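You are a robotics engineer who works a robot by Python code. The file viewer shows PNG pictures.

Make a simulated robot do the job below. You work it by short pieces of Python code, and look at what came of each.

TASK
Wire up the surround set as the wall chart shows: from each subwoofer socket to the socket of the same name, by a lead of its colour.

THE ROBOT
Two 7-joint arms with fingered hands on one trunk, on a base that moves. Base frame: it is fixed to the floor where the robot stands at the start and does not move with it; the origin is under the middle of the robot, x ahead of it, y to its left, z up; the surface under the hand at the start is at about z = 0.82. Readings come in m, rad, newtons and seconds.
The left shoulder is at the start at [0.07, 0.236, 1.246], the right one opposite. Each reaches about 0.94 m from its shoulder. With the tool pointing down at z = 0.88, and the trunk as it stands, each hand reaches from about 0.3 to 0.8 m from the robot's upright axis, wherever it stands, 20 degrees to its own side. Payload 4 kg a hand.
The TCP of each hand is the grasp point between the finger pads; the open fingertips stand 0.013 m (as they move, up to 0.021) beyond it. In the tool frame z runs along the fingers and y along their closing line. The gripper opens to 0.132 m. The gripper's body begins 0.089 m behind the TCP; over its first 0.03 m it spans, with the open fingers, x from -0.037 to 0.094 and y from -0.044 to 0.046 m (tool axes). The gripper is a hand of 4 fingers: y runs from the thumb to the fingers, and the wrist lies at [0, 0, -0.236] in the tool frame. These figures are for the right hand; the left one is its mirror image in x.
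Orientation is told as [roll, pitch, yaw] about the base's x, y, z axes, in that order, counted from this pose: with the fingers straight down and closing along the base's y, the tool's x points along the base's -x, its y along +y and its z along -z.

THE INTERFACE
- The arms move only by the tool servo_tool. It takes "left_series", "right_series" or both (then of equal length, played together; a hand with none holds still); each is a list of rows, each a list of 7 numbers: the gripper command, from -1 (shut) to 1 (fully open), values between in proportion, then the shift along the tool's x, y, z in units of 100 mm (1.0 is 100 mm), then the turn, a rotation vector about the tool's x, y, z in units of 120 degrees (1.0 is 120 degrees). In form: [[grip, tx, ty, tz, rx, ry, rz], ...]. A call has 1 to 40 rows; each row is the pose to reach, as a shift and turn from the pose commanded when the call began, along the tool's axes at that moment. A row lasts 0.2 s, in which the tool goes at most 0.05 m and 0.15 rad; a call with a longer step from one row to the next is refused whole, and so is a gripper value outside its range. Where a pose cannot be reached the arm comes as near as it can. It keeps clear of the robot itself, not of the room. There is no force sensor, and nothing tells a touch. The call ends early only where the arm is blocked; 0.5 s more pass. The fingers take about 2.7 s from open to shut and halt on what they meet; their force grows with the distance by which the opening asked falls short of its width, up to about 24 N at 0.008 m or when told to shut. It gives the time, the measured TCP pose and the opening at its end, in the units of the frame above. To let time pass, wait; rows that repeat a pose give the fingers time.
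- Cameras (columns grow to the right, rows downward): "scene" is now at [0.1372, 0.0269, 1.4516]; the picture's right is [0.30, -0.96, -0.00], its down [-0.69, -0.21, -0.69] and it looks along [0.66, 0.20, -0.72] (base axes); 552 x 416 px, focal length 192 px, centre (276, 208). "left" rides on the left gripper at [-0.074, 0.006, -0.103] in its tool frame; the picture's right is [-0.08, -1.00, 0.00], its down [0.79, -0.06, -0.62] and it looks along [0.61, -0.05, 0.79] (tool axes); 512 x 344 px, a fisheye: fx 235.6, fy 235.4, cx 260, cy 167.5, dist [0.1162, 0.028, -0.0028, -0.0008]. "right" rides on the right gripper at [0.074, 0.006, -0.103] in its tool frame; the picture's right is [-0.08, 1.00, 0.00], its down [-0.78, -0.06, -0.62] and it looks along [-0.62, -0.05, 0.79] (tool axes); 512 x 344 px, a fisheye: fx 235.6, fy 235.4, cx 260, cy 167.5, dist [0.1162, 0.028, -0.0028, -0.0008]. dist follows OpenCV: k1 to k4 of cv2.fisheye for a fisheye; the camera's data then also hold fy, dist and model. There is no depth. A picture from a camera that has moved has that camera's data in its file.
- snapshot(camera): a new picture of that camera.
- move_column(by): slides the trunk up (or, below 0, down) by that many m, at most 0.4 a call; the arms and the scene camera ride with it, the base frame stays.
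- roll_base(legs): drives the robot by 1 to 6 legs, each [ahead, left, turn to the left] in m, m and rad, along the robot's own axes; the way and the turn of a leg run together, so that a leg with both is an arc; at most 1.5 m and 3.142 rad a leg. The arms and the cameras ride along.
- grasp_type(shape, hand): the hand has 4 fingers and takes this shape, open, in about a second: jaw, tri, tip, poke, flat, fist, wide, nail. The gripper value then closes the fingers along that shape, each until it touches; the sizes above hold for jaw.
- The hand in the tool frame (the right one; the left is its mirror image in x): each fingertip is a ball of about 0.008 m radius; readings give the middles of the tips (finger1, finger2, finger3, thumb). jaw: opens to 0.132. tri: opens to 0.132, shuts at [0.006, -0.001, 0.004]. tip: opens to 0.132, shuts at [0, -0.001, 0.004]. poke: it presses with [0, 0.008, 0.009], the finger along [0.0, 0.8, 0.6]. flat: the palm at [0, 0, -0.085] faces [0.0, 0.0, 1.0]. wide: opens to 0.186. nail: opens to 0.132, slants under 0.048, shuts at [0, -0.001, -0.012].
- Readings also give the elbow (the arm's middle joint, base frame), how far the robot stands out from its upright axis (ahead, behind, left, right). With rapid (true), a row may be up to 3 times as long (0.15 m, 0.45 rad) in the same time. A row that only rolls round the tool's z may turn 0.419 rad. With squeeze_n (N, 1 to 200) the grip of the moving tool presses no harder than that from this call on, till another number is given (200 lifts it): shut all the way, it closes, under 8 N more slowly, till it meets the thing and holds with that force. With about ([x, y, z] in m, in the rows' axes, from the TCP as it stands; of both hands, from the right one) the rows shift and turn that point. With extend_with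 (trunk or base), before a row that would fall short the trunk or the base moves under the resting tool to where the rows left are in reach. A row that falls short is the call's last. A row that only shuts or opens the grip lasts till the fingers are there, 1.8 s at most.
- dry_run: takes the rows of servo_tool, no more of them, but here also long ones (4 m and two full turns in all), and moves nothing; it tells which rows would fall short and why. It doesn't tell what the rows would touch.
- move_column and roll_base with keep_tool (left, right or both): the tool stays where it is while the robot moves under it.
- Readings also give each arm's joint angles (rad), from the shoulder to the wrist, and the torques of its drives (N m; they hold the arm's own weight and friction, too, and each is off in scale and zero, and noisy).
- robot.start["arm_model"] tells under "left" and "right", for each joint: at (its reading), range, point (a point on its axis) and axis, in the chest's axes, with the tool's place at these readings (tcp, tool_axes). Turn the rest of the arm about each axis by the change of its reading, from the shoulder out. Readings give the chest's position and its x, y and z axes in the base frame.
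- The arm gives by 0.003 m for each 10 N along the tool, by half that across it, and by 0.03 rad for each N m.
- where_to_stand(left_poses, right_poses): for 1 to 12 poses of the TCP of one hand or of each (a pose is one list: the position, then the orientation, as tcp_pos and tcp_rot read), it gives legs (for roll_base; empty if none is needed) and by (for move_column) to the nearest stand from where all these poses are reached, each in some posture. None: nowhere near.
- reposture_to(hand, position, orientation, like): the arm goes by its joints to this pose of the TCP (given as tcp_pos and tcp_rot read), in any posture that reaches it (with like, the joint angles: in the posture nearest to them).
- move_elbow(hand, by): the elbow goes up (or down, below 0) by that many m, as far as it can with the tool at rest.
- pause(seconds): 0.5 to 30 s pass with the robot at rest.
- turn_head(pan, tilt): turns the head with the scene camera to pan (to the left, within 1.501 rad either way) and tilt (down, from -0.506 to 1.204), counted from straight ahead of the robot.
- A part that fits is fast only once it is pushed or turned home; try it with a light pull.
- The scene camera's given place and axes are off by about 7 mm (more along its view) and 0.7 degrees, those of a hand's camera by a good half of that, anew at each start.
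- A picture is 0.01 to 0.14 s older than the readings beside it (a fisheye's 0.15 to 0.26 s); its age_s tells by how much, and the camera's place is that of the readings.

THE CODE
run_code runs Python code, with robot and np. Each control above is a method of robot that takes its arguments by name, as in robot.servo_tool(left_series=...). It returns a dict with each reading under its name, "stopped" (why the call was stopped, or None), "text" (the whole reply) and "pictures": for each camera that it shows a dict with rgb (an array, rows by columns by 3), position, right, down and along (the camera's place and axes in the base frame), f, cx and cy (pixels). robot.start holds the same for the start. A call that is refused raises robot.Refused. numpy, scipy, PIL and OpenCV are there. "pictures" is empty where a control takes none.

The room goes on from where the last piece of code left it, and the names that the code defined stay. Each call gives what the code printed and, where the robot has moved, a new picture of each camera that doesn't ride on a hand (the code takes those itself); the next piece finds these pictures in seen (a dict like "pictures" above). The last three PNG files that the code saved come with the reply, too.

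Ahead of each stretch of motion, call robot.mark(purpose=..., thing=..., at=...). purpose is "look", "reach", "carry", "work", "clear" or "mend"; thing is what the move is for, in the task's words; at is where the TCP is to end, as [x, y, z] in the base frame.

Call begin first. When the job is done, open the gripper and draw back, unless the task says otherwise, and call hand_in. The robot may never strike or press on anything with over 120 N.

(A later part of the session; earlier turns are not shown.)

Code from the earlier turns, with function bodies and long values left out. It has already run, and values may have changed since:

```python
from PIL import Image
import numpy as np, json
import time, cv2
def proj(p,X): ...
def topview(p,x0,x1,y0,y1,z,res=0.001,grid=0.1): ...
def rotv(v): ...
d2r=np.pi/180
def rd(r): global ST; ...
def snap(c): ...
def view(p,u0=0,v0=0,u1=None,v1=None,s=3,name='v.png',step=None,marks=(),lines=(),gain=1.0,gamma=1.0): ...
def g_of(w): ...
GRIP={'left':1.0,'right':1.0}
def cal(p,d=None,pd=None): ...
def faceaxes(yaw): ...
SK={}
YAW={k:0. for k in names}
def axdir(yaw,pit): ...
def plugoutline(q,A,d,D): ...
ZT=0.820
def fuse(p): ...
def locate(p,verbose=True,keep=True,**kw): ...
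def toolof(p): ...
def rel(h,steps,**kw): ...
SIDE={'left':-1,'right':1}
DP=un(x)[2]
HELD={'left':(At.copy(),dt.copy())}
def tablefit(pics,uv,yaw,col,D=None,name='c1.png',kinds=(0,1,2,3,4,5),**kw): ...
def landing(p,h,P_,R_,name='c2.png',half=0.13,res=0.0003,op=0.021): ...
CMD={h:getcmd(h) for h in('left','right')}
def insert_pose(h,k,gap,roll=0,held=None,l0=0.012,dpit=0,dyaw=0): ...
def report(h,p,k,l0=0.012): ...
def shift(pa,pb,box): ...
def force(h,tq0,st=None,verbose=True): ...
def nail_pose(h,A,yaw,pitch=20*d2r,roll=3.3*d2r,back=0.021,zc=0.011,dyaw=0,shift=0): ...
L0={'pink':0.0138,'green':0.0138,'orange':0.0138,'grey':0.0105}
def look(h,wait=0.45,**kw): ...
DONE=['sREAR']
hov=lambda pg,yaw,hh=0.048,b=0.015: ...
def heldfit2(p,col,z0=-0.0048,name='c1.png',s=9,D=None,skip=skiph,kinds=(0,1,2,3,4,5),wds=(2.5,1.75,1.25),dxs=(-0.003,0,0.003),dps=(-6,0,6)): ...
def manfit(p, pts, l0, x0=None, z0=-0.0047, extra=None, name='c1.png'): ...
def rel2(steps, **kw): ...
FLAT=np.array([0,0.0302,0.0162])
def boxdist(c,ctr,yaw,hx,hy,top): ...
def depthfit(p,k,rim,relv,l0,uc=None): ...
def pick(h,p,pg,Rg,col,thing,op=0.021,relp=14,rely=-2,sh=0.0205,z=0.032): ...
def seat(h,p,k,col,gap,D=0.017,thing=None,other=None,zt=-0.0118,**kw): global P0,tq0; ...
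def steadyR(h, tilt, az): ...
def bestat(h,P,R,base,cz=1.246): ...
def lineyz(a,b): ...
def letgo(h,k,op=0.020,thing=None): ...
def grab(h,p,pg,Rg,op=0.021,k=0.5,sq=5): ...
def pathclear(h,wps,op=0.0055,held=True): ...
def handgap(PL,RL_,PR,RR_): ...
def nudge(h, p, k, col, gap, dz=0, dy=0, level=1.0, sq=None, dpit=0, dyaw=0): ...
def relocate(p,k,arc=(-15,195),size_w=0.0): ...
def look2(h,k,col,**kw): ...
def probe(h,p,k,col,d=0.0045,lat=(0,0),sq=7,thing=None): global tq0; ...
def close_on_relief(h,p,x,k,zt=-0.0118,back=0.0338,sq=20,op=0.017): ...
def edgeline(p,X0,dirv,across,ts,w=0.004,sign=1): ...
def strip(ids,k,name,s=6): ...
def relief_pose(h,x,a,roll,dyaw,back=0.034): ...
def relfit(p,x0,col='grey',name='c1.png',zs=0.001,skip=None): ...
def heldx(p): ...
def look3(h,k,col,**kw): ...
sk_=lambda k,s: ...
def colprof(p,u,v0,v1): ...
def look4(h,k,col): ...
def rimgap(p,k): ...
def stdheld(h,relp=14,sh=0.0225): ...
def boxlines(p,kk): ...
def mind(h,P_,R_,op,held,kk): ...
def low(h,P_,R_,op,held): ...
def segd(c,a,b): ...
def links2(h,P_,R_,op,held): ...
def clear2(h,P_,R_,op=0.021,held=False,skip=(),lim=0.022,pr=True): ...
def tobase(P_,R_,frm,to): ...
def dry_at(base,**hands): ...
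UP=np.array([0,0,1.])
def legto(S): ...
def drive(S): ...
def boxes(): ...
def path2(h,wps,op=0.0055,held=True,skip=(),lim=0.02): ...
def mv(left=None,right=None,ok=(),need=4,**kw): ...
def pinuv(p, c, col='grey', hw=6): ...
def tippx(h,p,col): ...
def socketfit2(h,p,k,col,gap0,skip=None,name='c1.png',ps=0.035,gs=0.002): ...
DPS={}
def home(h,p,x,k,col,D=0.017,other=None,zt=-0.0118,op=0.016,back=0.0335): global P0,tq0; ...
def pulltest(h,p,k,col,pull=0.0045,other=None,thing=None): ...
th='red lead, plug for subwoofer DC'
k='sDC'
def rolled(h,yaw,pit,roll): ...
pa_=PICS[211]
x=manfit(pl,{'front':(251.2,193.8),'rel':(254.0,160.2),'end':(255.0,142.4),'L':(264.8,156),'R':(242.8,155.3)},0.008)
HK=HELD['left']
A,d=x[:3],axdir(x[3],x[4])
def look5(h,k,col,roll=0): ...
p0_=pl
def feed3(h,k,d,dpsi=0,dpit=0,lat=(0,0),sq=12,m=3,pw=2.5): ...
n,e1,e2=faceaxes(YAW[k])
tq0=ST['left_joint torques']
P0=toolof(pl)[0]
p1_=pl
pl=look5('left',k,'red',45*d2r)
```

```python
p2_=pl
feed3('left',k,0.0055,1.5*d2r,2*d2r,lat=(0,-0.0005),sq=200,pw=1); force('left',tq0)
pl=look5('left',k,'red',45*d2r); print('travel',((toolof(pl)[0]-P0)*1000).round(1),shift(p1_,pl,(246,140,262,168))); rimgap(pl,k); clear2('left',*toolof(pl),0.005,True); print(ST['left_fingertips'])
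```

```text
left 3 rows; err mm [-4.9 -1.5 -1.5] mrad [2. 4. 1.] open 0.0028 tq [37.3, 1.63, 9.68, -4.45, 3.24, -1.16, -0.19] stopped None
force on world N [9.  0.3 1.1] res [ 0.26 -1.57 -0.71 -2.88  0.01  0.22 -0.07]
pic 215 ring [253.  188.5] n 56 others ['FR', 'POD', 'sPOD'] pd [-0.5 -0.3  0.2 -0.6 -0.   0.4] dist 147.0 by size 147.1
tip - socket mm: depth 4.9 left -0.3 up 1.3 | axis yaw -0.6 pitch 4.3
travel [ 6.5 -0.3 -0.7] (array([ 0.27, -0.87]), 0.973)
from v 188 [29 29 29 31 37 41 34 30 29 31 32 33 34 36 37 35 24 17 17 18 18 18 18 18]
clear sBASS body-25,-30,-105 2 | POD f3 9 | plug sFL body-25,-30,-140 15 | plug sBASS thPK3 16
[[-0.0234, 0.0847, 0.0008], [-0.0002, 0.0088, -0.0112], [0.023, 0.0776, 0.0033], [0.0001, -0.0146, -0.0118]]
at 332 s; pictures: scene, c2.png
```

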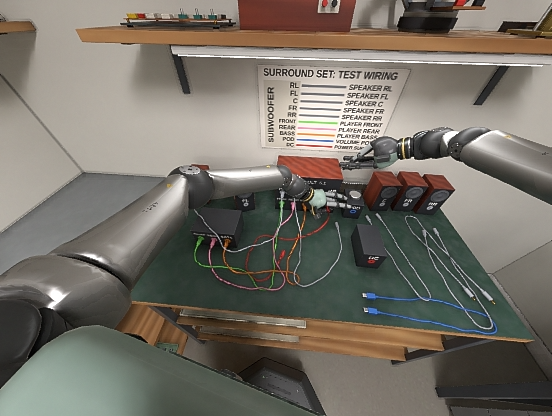

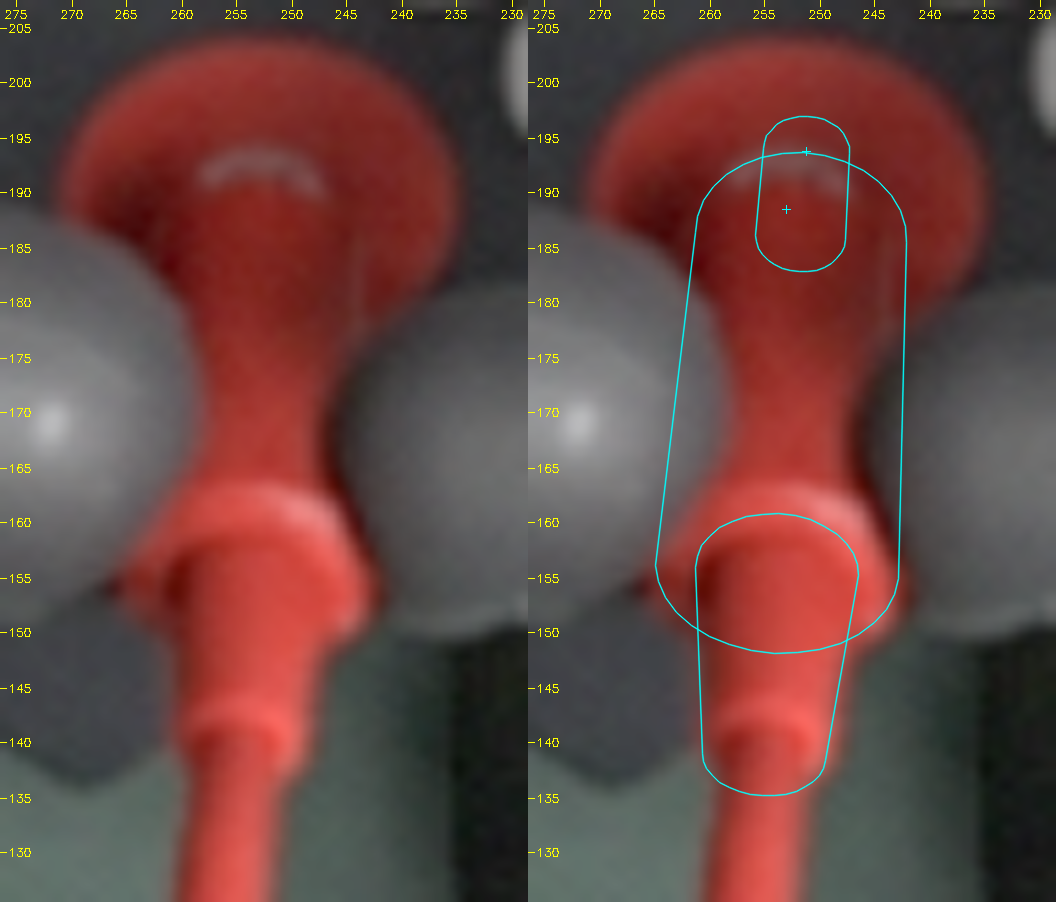

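```python
def prof(p,u,v0,v1,ch='Y'):
    A=p['rgb'].astype(float); Y=A@np.array([0.299,0.587,0.114]) if ch=='Y' else A[...,1]
    return [(v,int(Y[v,u-1:u+2].mean())) for v in range(v0,v1)]
for p in(p1_,p2_,pl): print(p['id'],prof(p,253,188,200,'G')); print(prof(p,254,156,166)); print(prof(p,255,138,147))
def onaxis(k,sig=0.0003):
    def f(x):
        d=axdir(x[3],x[4]); e=SK[k]-x[:3]; e=e-(e@d)*d; return e/sig
    return f
for p,pts in((p2_,{'front':(252.8,191.8),'rel':(253.5,160.0),'end':(254.0,142.2),'L':(264.5,155),'R':(242.2,154)}),(pl,{'front':(253,191.5),'rel':(254.2,158.9),'end':(254.5,140.7),'L':(265.4,154.3),'R':(242.6,153.3)})):
    HELD['left']=HK; x=manfit(p,pts,0.008,extra=onaxis(k)); report('left',p,k,0.008)
view(pl,229,126,277,210,11,'c1.png',gamma=0.6,gain=1.2,step=5,lines=plugoutline(cal(pl),x[:3],axdir(x[3],x[4]),DPS['red']))
```

```text
213 [(188, 10), (189, 9), (190, 8), (191, 9), (192, 10), (193, 13), (194, 17), (195, 19), (196, 17), (197, 12), (198, 11), (199, 17)]
[(156, 47), (157, 47), (158, 45), (159, 43), (160, 48), (161, 56), (162, 58), (163, 59), (164, 56), (165, 43)]
[(138, 59), (139, 57), (140, 55), (141, 54), (142, 52), (143, 51), (144, 50), (145, 49), (146, 50)]
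214 [(188, 7), (189, 7), (190, 8), (191, 10), (192, 13), (193, 21), (194, 27), (195, 18), (196, 12), (197, 12), (198, 12), (199, 11)]
[(156, 44), (157, 44), (158, 43), (159, 43), (160, 51), (161, 60), (162, 61), (163, 61), (164, 55), (165, 44)]
[(138, 49), (139, 46), (140, 44), (141, 42), (142, 45), (143, 58), (144, 66), (145, 58), (146, 45)]
215 [(188, 10), (189, 11), (190, 12), (191, 17), (192, 26), (193, 31), (194, 22), (195, 15), (196, 13), (197, 14), (198, 14), (199, 14)]
[(156, 54), (157, 53), (158, 50), (159, 55), (160, 63), (161, 69), (162, 69), (163, 68), (164, 53), (165, 47)]
[(138, 53), (139, 51), (140, 51), (141, 53), (142, 62), (143, 69), (144, 66), (145, 57), (146, 55)]
res [ 0.1 -0.5 -0.2  0.6 -0.5 -0.3  0.2 -0.   0.3  0.3  0.2 -0.  -0.  -0.3] sd [0.5 0.2 0.2] [0.6 0.6]
in tool [20.  -2.8 -0.3] rel pitch 12.1 yaw -2.9
tip - socket mm: depth 1.8 left -0.0 up 0.0 | axis yaw -1.9 pitch -1.5
res [-0.1  0.1 -0.4  0.6 -0.1 -0.6 -0.4 -0.1  0.7  0.  -0.4 -0.   0.2  0.3] sd [0.5 0.2 0.2] [0.6 0.6]
in tool [19.2 -2.9 -1.2] rel pitch 10.7 yaw -2.5
tip - socket mm: depth 3.2 left -0.1 up 0.0 | axis yaw -0.7 pitch 1.8
at 332 s; pictures: c1.png
```

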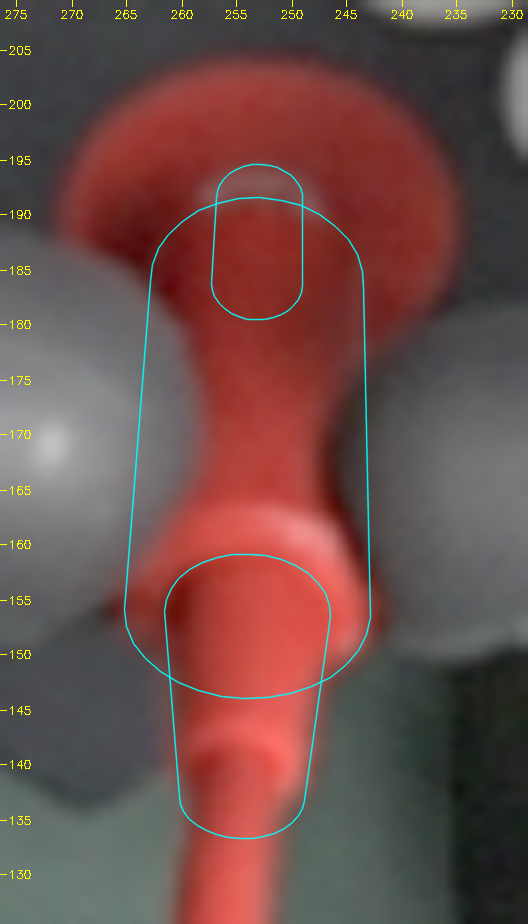

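```python
P_,R_=toolof(pl)
def near(h,P_,R_,kk,m=5,op=0.004,held=True): print(sorted((round((boxdist(c,*boxes()[kk])-r)*1000,1),nm) for nm,(c,r) in links2(h,P_,R_,op,held).items())[:m])
near('left',P_,R_,'sBASS',7); near('left',P_+n*0.006,R_,'sBASS',7); near('left',P_+n*0.006,R_,'POD',3)
print([ (P_+R_@np.array(t)).round(4) for t in ST['left_fingertips']]); view(pl,s=2,name='v.png',gamma=0.7)
ps=snap('scene'); view(ps,275,165,375,235,10,'c1.png',gamma=0.8); pr=snap('right'); view(pr,s=2,name='c2.png',gamma=0.8)
```

```text
[(np.float64(2.5), 'body-25,-30,-105'), (np.float64(4.1), 'f3DP3'), (np.float64(5.3), 'f3DP6'), (np.float64(5.7), 'f3P'), (np.float64(7.0), 'body-25,30,-105'), (np.float64(8.1), 'f3PK3'), (np.float64(8.9), 'f3K')]
[(np.float64(-3.5), 'body-25,-30,-105'), (np.float64(-1.6), 'f3DP3'), (np.float64(-0.7), 'f3DP6'), (np.float64(-0.3), 'f3P'), (np.float64(1.0), 'body-25,30,-105'), (np.float64(2.1), 'f3PK3'), (np.float64(2.9), 'f3K')]
[(np.float64(9.5), 'f3'), (np.float64(19.1), 'f1'), (np.float64(20.2), 'f3D')]
[array([0.8202, 0.1946, 0.9157]), array([0.8459, 0.259 , 0.8753]), array([0.8665, 0.2022, 0.918 ]), array([0.8478, 0.2761, 0.8594])]
at 332 s; pictures: v.png, c1.png, c2.png
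```

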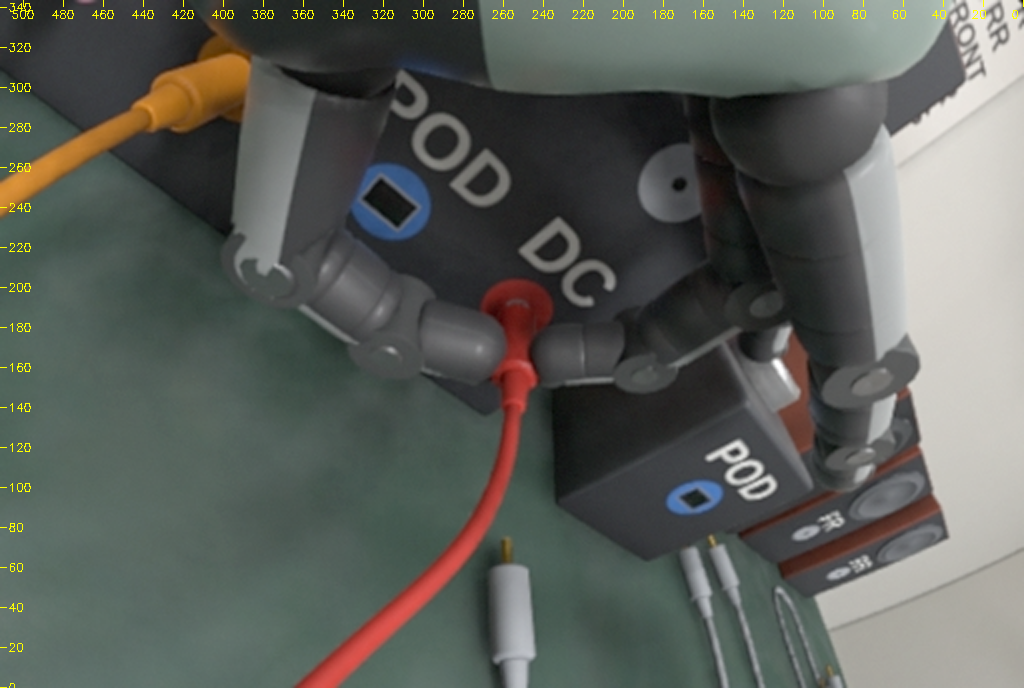

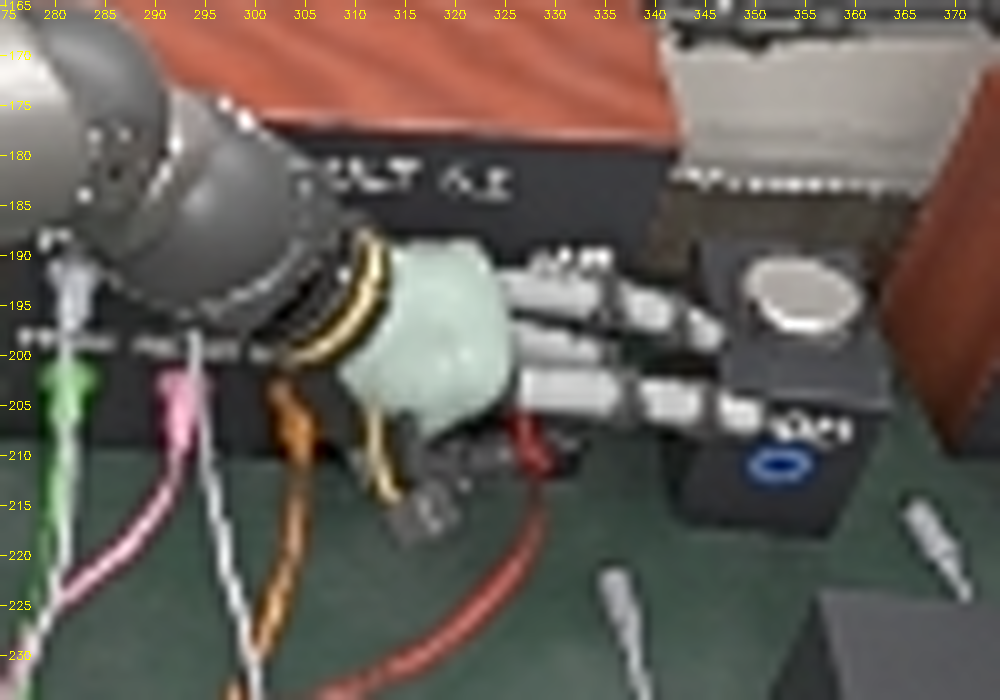

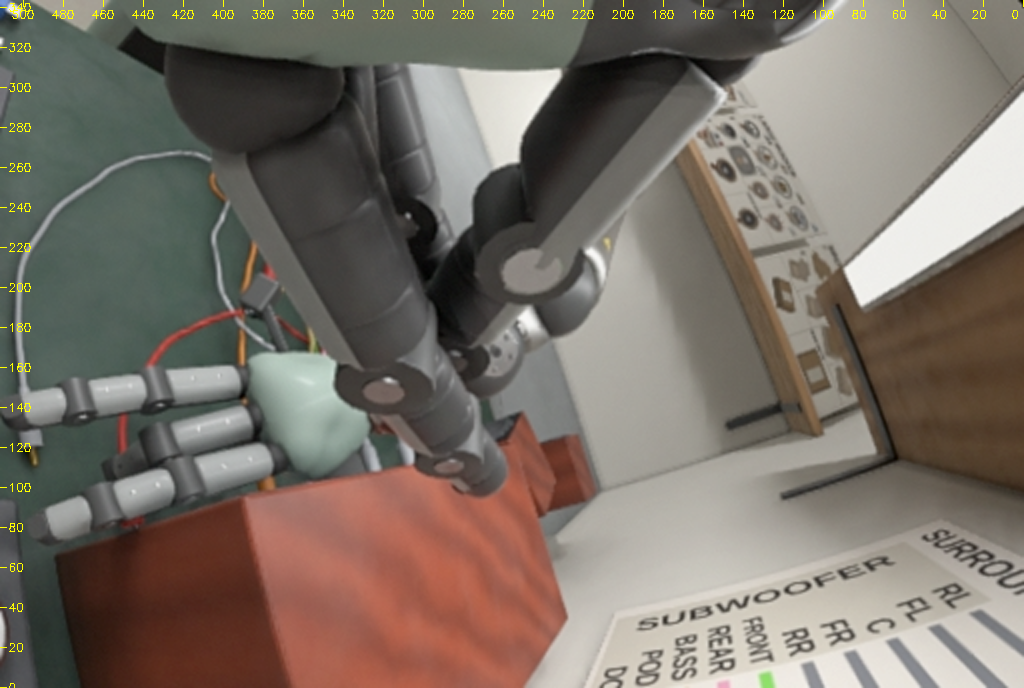

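```python
p3_=pl
feed3('left',k,0.0065,1*d2r,2*d2r,lat=(0.0003,0.0007),sq=200,pw=1,m=2); force('left',tq0)
pl=look5('left',k,'red',45*d2r); print('travel',((toolof(pl)[0]-P0)*1000).round(1),shift(p1_,pl,(246,140,262,168))); print(prof(pl,253,184,204,'G')); near('left',*toolof(pl),'sBASS',4); print(ST['left_fingertips'])
```

```text
left 2 rows; err mm [-6.9 -1.2 -0.8] mrad [ 2.  4. -3.] open 0.0029 tq [39.2, 3.83, 10.7, -5.83, 3.71, -1.59, -0.2] stopped None
force on world N [10.2  2.7  3.8] res [-0.12 -1.27 -0.61 -2.91  0.03  0.24 -0.08]
pic 218 ring [253.3 183.5] n 49 others ['FR', 'POD', 'sPOD'] pd [-0.5 -0.4 -0.5  0.   0.4  0.8] dist 142.9 by size 145.1
tip - socket mm: depth 8.3 left -0.1 up 0.6 | axis yaw -0.3 pitch 3.9
travel [11.7 -0.6 -1.2] (array([ 0.37, -0.68]), 0.969)
[(184, 7), (185, 8), (186, 9), (187, 9), (188, 10), (189, 10), (190, 10), (191, 11), (192, 12), (193, 12), (194, 12), (195, 13), (196, 14), (197, 15), (198, 16), (199, 13), (200, 11), (201, 12), (202, 14), (203, 14)]
[(np.float64(0.0), 'body-25,-30,-105'), (np.float64(1.5), 'f3DP3'), (np.float64(2.7), 'f3DP6'), (np.float64(3.3), 'f3P')]
[[-0.0229, 0.0821, 0.0018], [-0.0002, 0.0088, -0.0112], [0.023, 0.0776, 0.0033], [0.0001, -0.0146, -0.0118]]
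at 332 s; pictures: scene, c2.png
```

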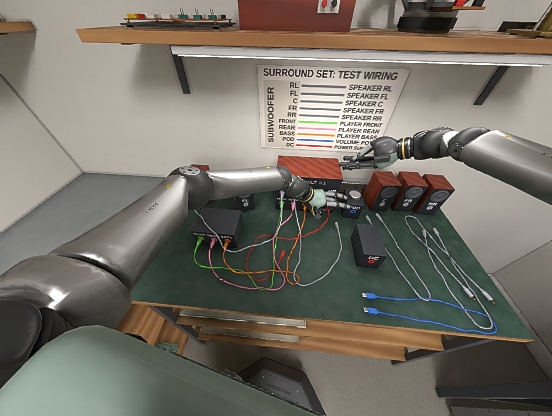

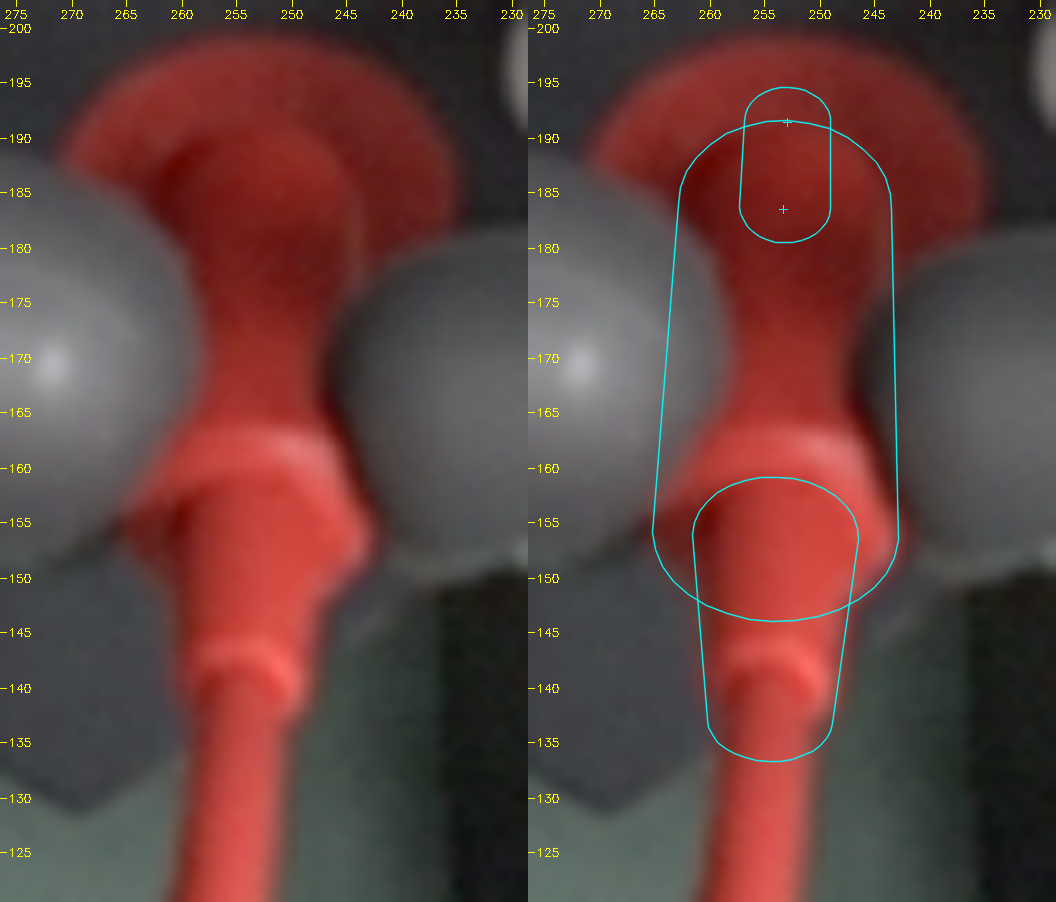

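```python
p4_=pl; P1=toolof(pl)[0]
feed3('left',k,0.0035,0.5*d2r,0.8*d2r,sq=200,pw=1,m=2); force('left',tq0)
pl=look5('left',k,'red',45*d2r); print('travel',((toolof(pl)[0]-P1)*1000).round(1),shift(p4_,pl,(246,140,262,168))); near('left',*toolof(pl),'sBASS',4); print(ST['left_fingertips'])
pr=snap('right'); view(pr,300,60,512,200,5,'c1.png',gamma=0.7)
```

```text
left 2 rows; err mm [-9.6 -2.2 -2.3] mrad [-0.  2. -5.] open 0.003 tq [43.16, 5.33, 11.42, -9.19, 4.89, -2.69, -0.23] stopped None
left cmd [0.8646 0.2581 0.8639] [ 0.8061  0.2563 -3.0308] res 0.0006 meas [0.8553, 0.2564, 0.8613] [0.803, 0.249, -3.037] 0.8
force on world N [16.5  3.3  4.8] res [ 0.8  -1.86 -1.22 -3.66  0.03  0.3  -0.11]
pic 219 ring [254.1 182.4] n 42 others ['FR', 'POD', 'sPOD'] pd [-0.4  0.5 -0.2 -1.5  0.4  0.9] dist 142.5 by size 143.1
tip - socket mm: depth 9.0 left -0.3 up 1.3 | axis yaw -0.1 pitch 4.9
travel [ 0.8 -0.2  0.3] (array([-0.71, -0.62]), 0.974)
[(np.float64(0.4), 'body-25,-30,-105'), (np.float64(1.8), 'f3DP3'), (np.float64(3.1), 'f3DP6'), (np.float64(3.8), 'f3P')]
[[-0.0229, 0.0821, 0.0018], [-0.0002, 0.0088, -0.0112], [0.023, 0.0776, 0.0033], [0.0001, -0.0146, -0.0118]]
at 333 s; pictures: scene, c2.png, c1.png
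```

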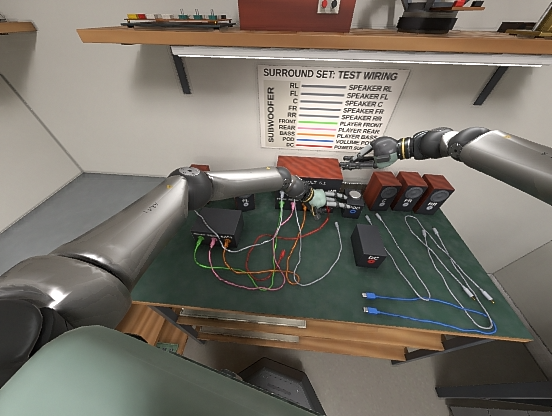

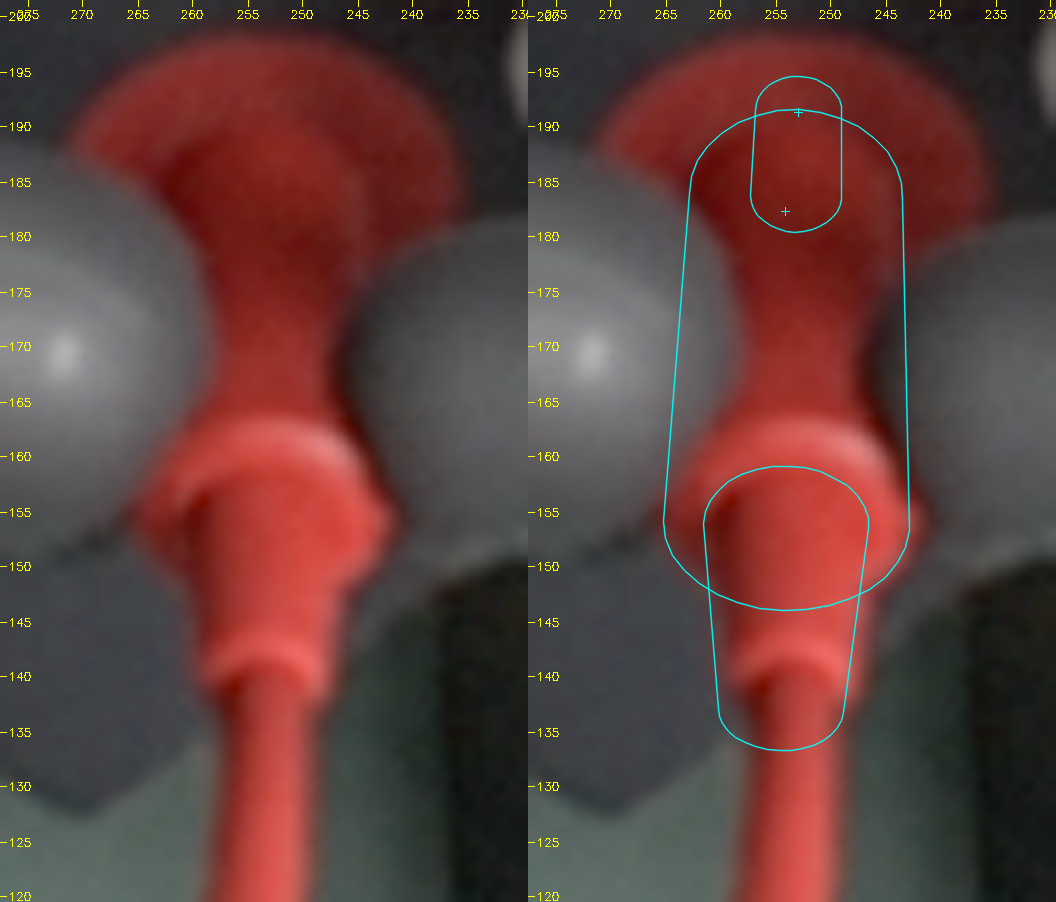

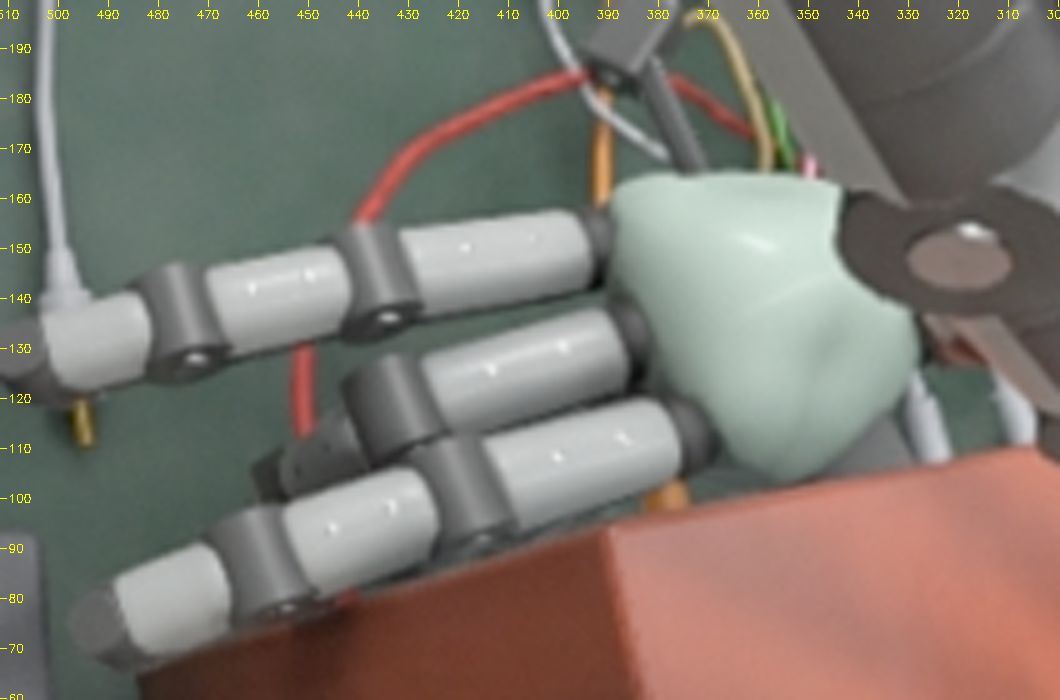

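```python
def pull2(h,p,k,col,roll=0,pull=0.004,other=None,thing=None):
    n=axdir(YAW[k],0); P_=toolof(p)[0]; back=(CMD[h][0]-P_)@n+pull
    robot.mark(purpose='work',thing=thing,at=[float(a) for a in P_])
    st={h:[(-1,-n*back*f) for f in(0.4,0.8,1)]}
    if other: st[other[0]]=[(GRIP[other[0]],np.array(other[1])*f) for f in(0.4,0.8,1)]
    rel2(st); F=force(h,tq0); p2=look5(h,k,col,roll); tr=(toolof(p2)[0]-P_)@n; print('moved back %.1f mm'%(-tr*1000)); return p2,(tr>-0.003 and F@n<-2.5)
p5_=pl; pl,ok=pull2('left',pl,k,'red',45*d2r,thing=th); print(ok,shift(p5_,pl,(246,140,262,168)))
if ok:
    DONE.append(k); letgo('left',k,op=0.019,thing=th); pl=look('left',keep=False); x,sc=socketfit2('left',pl,k,'red',0.0); view(pl,s=2,name='v.png',gamma=0.7)
ps=snap('scene'); Image.fromarray(topview(cal(ps),0.42,0.9,0.05,0.8,ZT+0.005,0.0006,0.05)).save('c2.png')
```

```text
left 3 rows; err mm [ 4.9 -0.6 -1.4] open 0.0016 stopped None
force on world N [-4.8  0.7  1.9] res [ 0.26  0.4  -0.47  0.49  0.03 -0.02 -0.04]
pic 221 ring [254.  181.3] n 43 others ['FR', 'POD', 'sPOD', 'sRR'] pd [-0.7 -0.8 -0.7  0.6  0.8  0.5] dist 143.3 by size 145.2
tip - socket mm: depth 8.7 left 0.6 up 2.0 | axis yaw 0.4 pitch 5.4
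moved back 0.2 mm
True (array([0.15, 0.52]), 0.982)
left 2 rows; err mm [ 0.1  0.1 -0.4] mrad [ 1. -2.  1.] open 0.0056 tq [33.05, 0.36, 9.2, 2.18, 1.79, 0.12, -0.08] stopped None
pic 222 pd [-0.4  0.8  0.5  0.1 -0.3  1.1] {'FR': [0.1, 0.1], 'POD': [0.0, 0.0], 'sPOD': [0.1, -0.0], 'sRR': [-0.4, 0.1]}
socket fit: score 40 of 59, gap -0.4 mm, yaw -2.4 pitch 2.1
at 335 s; pictures: scene, c1.png, v.png, c2.png
```

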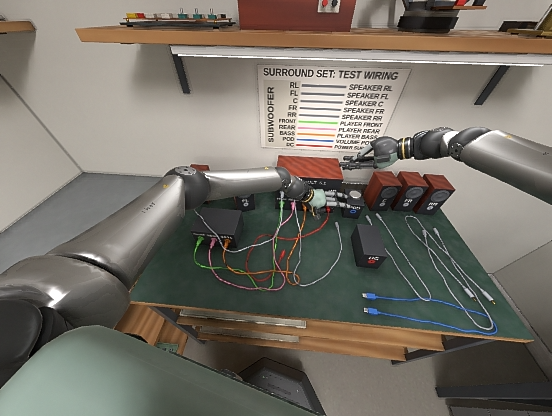

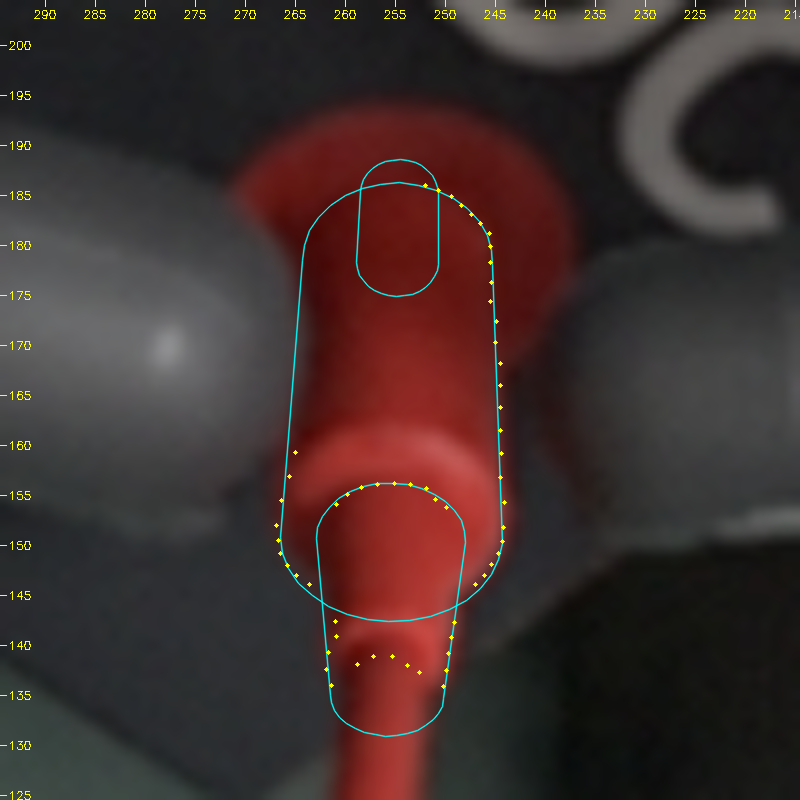

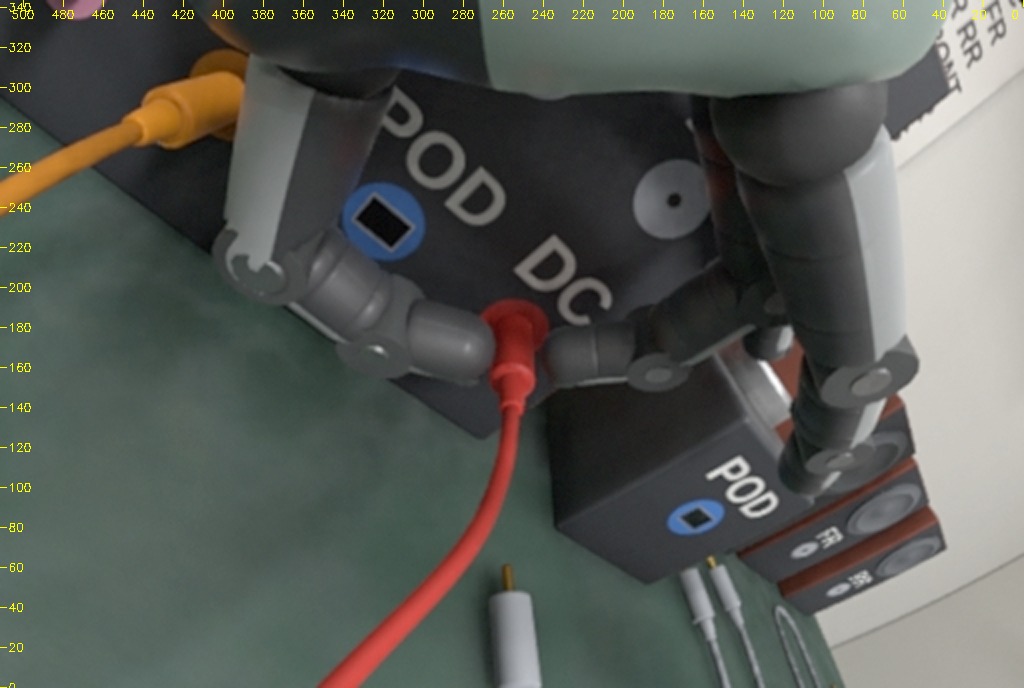

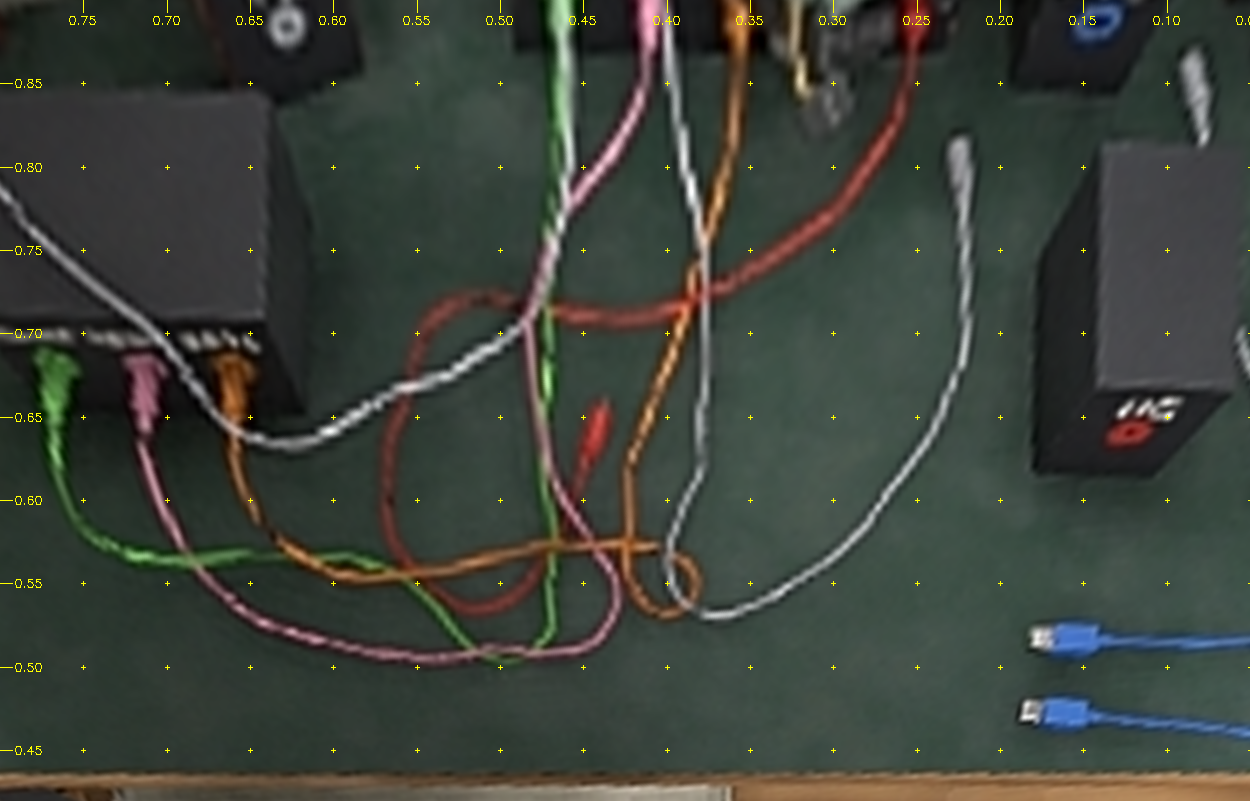

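```python
rd(robot.snapshot(camera='left')) if False else None
rB=np.array([0.655,0.437,0.826,-15*d2r,0]); cur=np.array(ST['robot x, y, heading'])
pgB=nail_pose('left',rB[:3],rB[3],14*d2r,4*d2r,0.0225)
cP=np.array([0.695,0.14,0.904])
for roll in(10,25,35,45):
    tp=insert_pose('left','DC',0.01,roll*d2r,stdheld('left',12),0.008)
    print(roll,dry_at(cur,left=[(np.array([0.72,0.33,0.95]),rolled('left',0,0.24,0.3)),pgB,(tp[0]+[0,0.1,0.05],tp[1]),tp,(tp[0]+[0.02,0,0],tp[1])])[:200]); clear2('left',tp[0]+[0.018,0,0],tp[1],0.004,True)
for az in(255,275):
    Rs=steadyR('right',56*d2r,az*d2r); Ps=cP+np.array([0,0,0.008])-Rs@FLAT
    print(az,dry_at(cur,right=[(Ps+UP*0.05,Rs),(Ps-UP*0.02,Rs)],left=[pgB])[:200],handgap(tp[0]+[0.018,0,0],tp[1],Ps,Rs)); clear2('right',Ps,Rs)
```

```text
10 every row is in reach left
clear DC f3DP6 11
25 every row is in reach left
clear DC f3DP3 13
35 every row is in reach left
clear DC th 15
45 every row is in reach left
clear DC th 15
255 every row is in reach left (np.float64(0.024), 'f3', 'f3P')
clear DC f1D 17
275 every row is in reach left (np.float64(0.041), 'f3', 'f3P')
clear DC f1D 17
at 335 s; pictures: scene
```

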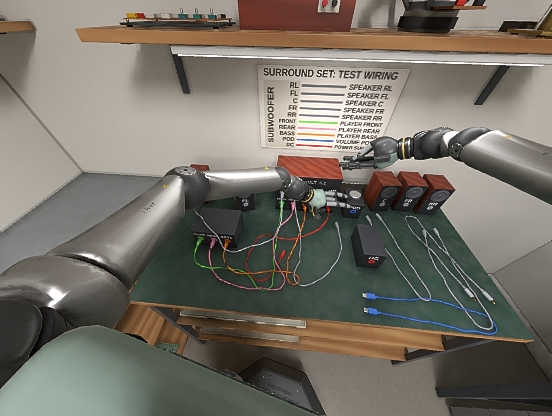

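```python
pg,Rg=pgB; ph=hov(pg,rB[3],0.05,0.002); c0,Rc=CMD['left']
th='red lead, plug for power supply'; 
wl=[(c0-Rc[:,2]*0.016-[0.004,0,0],Rc,g_of(0.02)),(c0+np.array([-0.03,0.018,0.05]),rolled('left',-4*d2r,15*d2r,36*d2r)),(np.array([0.715,0.37,0.955]),rolled('left',-10*d2r,14*d2r,12*d2r)),(ph+[0.008,-0.006,0.04],Rg),(ph,Rg)]
RsP=steadyR('right',56*d2r,272*d2r); PsP=cP+np.array([0,0,0.008])-RsP@FLAT
wr=[(np.array([0.78,0.17,1.06]),RsP),(PsP+UP*0.03,RsP)]
robot.mark(purpose='reach',thing=th,at=[float(a) for a in pg])
mv(left=wl,right=wr,v=0.035,ok=('sBASS','plug sDC'),delay={'left':1,'right':3},squeeze_n=20)
pl=look('left',keep=False); view(pl,s=2,name='v.png',gamma=0.8)
Image.fromarray(topview(cal(pl),0.58,0.74,0.35,0.55,ZT+0.006,0.0002,0.02)).save('c2.png')
```

```text
left path {'sBASS': (3, 'body-25,-30,-105', [0.854, 0.26, 0.866]), 'plug sDC': (5, 'th', [0.854, 0.26, 0.866]), 'plug sBASS': (7, 'thP', [0.85, 0.266, 0.871]), 'plug sFL': (14, 'body-25,-30,-140', [0.85, 0.266, 0.871])}
right path {}
14 rows; every row is in reach
left
  least gap between hands 0.067
left 14 rows; err mm [ 0.3 -0.8 -0.5] mrad [5. 1. 1.] open 0.0189 tq [25.03, 0.93, 7.83, 1.17, 0.45, -0.21, -0.11] stopped None
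right 14 rows; err mm [-0.8  0.1 -1.9] mrad [ 1. -1.  1.] open 0.0001 tq [21.69, -3.07, 8.77, -1.99, 0.69, 0.76, 0.23] stopped None
pic 224 pd [-0.9  0.2  0.5 -0.6 -0.5  0.2] {'FL': [0.2, -0.1], 'sDC': [-0.3, 0.0], 'sPOD': [-0.1, 0.1], 'sREAR': [0.0, -0.1]}
at 339 s; pictures: scene, v.png, c2.png
```

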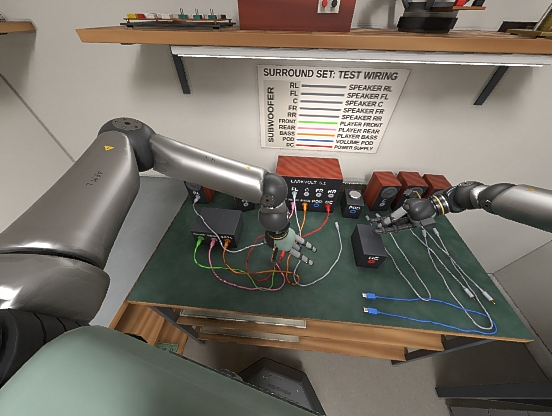

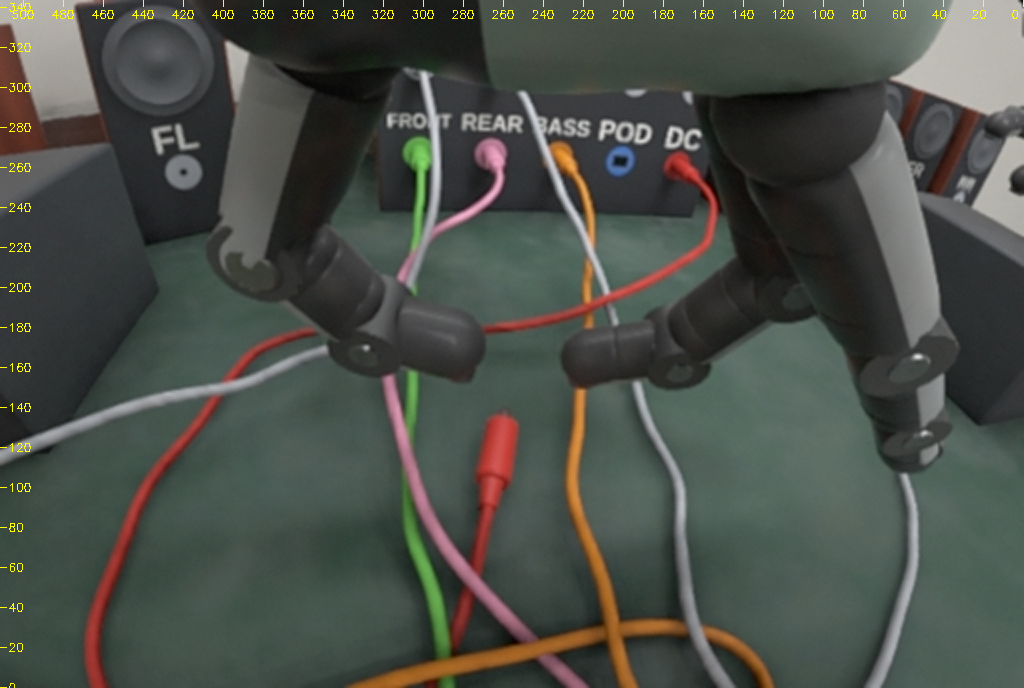

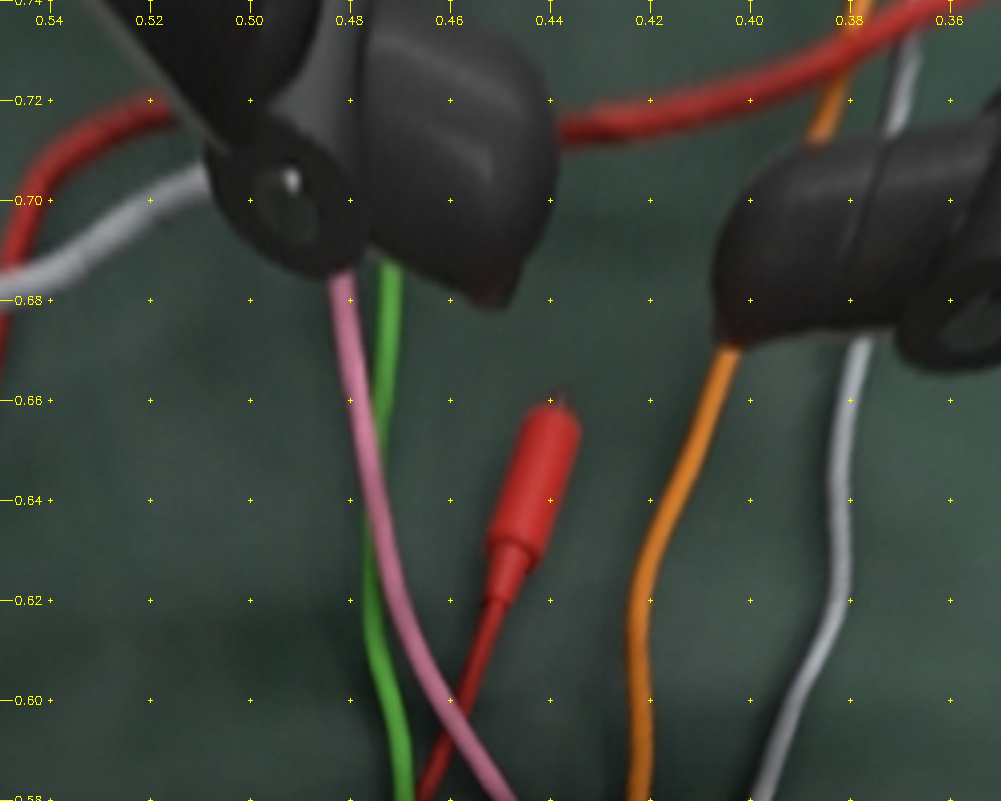

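```python
k='DC'
rB=tablefit([pl],np.array([0.6553,0.4392,0.826]),-17*d2r,'red',name='c1.png')
pg,Rg=nail_pose('left',rB[:3],rB[3],15*d2r,4*d2r,0.0225); landing(pl,'left',pg,Rg,'v.png',op=0.019)
pl,ok=pick('left',pl,pg,Rg,'red',th,op=0.019,relp=12,rely=-1,sh=0.022,z=0.026); print(ok)
```

```text
fit A [0.6539 0.4397 0.8252] yaw -17.8 pit -0.8 {} n 79 med 0.2 out 9 sd [0.3  0.1  0.27] [0.2 0.5]
bottoms mm: th 0.4  thD 7.2  thP 29.9  f2 2.9  f2D 11.8  f2P 37.7  f1 3.9  f1D 14.3  f3 15.7  f3D 26.2  f3P 50.6  f3K 85.0  cam 59.8  
left grab: err [1.6 1.5 2. ] open 0.0076 stopped None [[-0.0238, 0.0946, -0.005], [-0.0003, 0.0091, -0.0123], [0.0228, 0.0879, -0.0011], [-0.0002, -0.0148, -0.0123]]
left 3 rows; err mm [-0.2  0.1  1.4] mrad [-2.  7.  0.] open 0.0071 tq [24.65, 0.53, 8.38, 1.08, 0.41, -0.08, -0.15] stopped None
pic 225 pd [-0.2 -0.5 -0.6 -1.2  1.  -0.8] {'FL': [-0.1, -0.1], 'sBASS': [-0.1, 0.0], 'sDC': [-0.1, 0.1], 'sFRONT': [0.0, -0.1], 'sPOD': [0.0, 0.0], 'sREAR': [0.0, -0.0]}
held: score 30 of 48; in tool [20.6 -2.6 -3.8] rel pitch 3.0 yaw -0.7 axis at x=0 [ 0.  -2.3 -4.8]
True
at 343 s; pictures: scene, c1.png, v.png, c2.png
```

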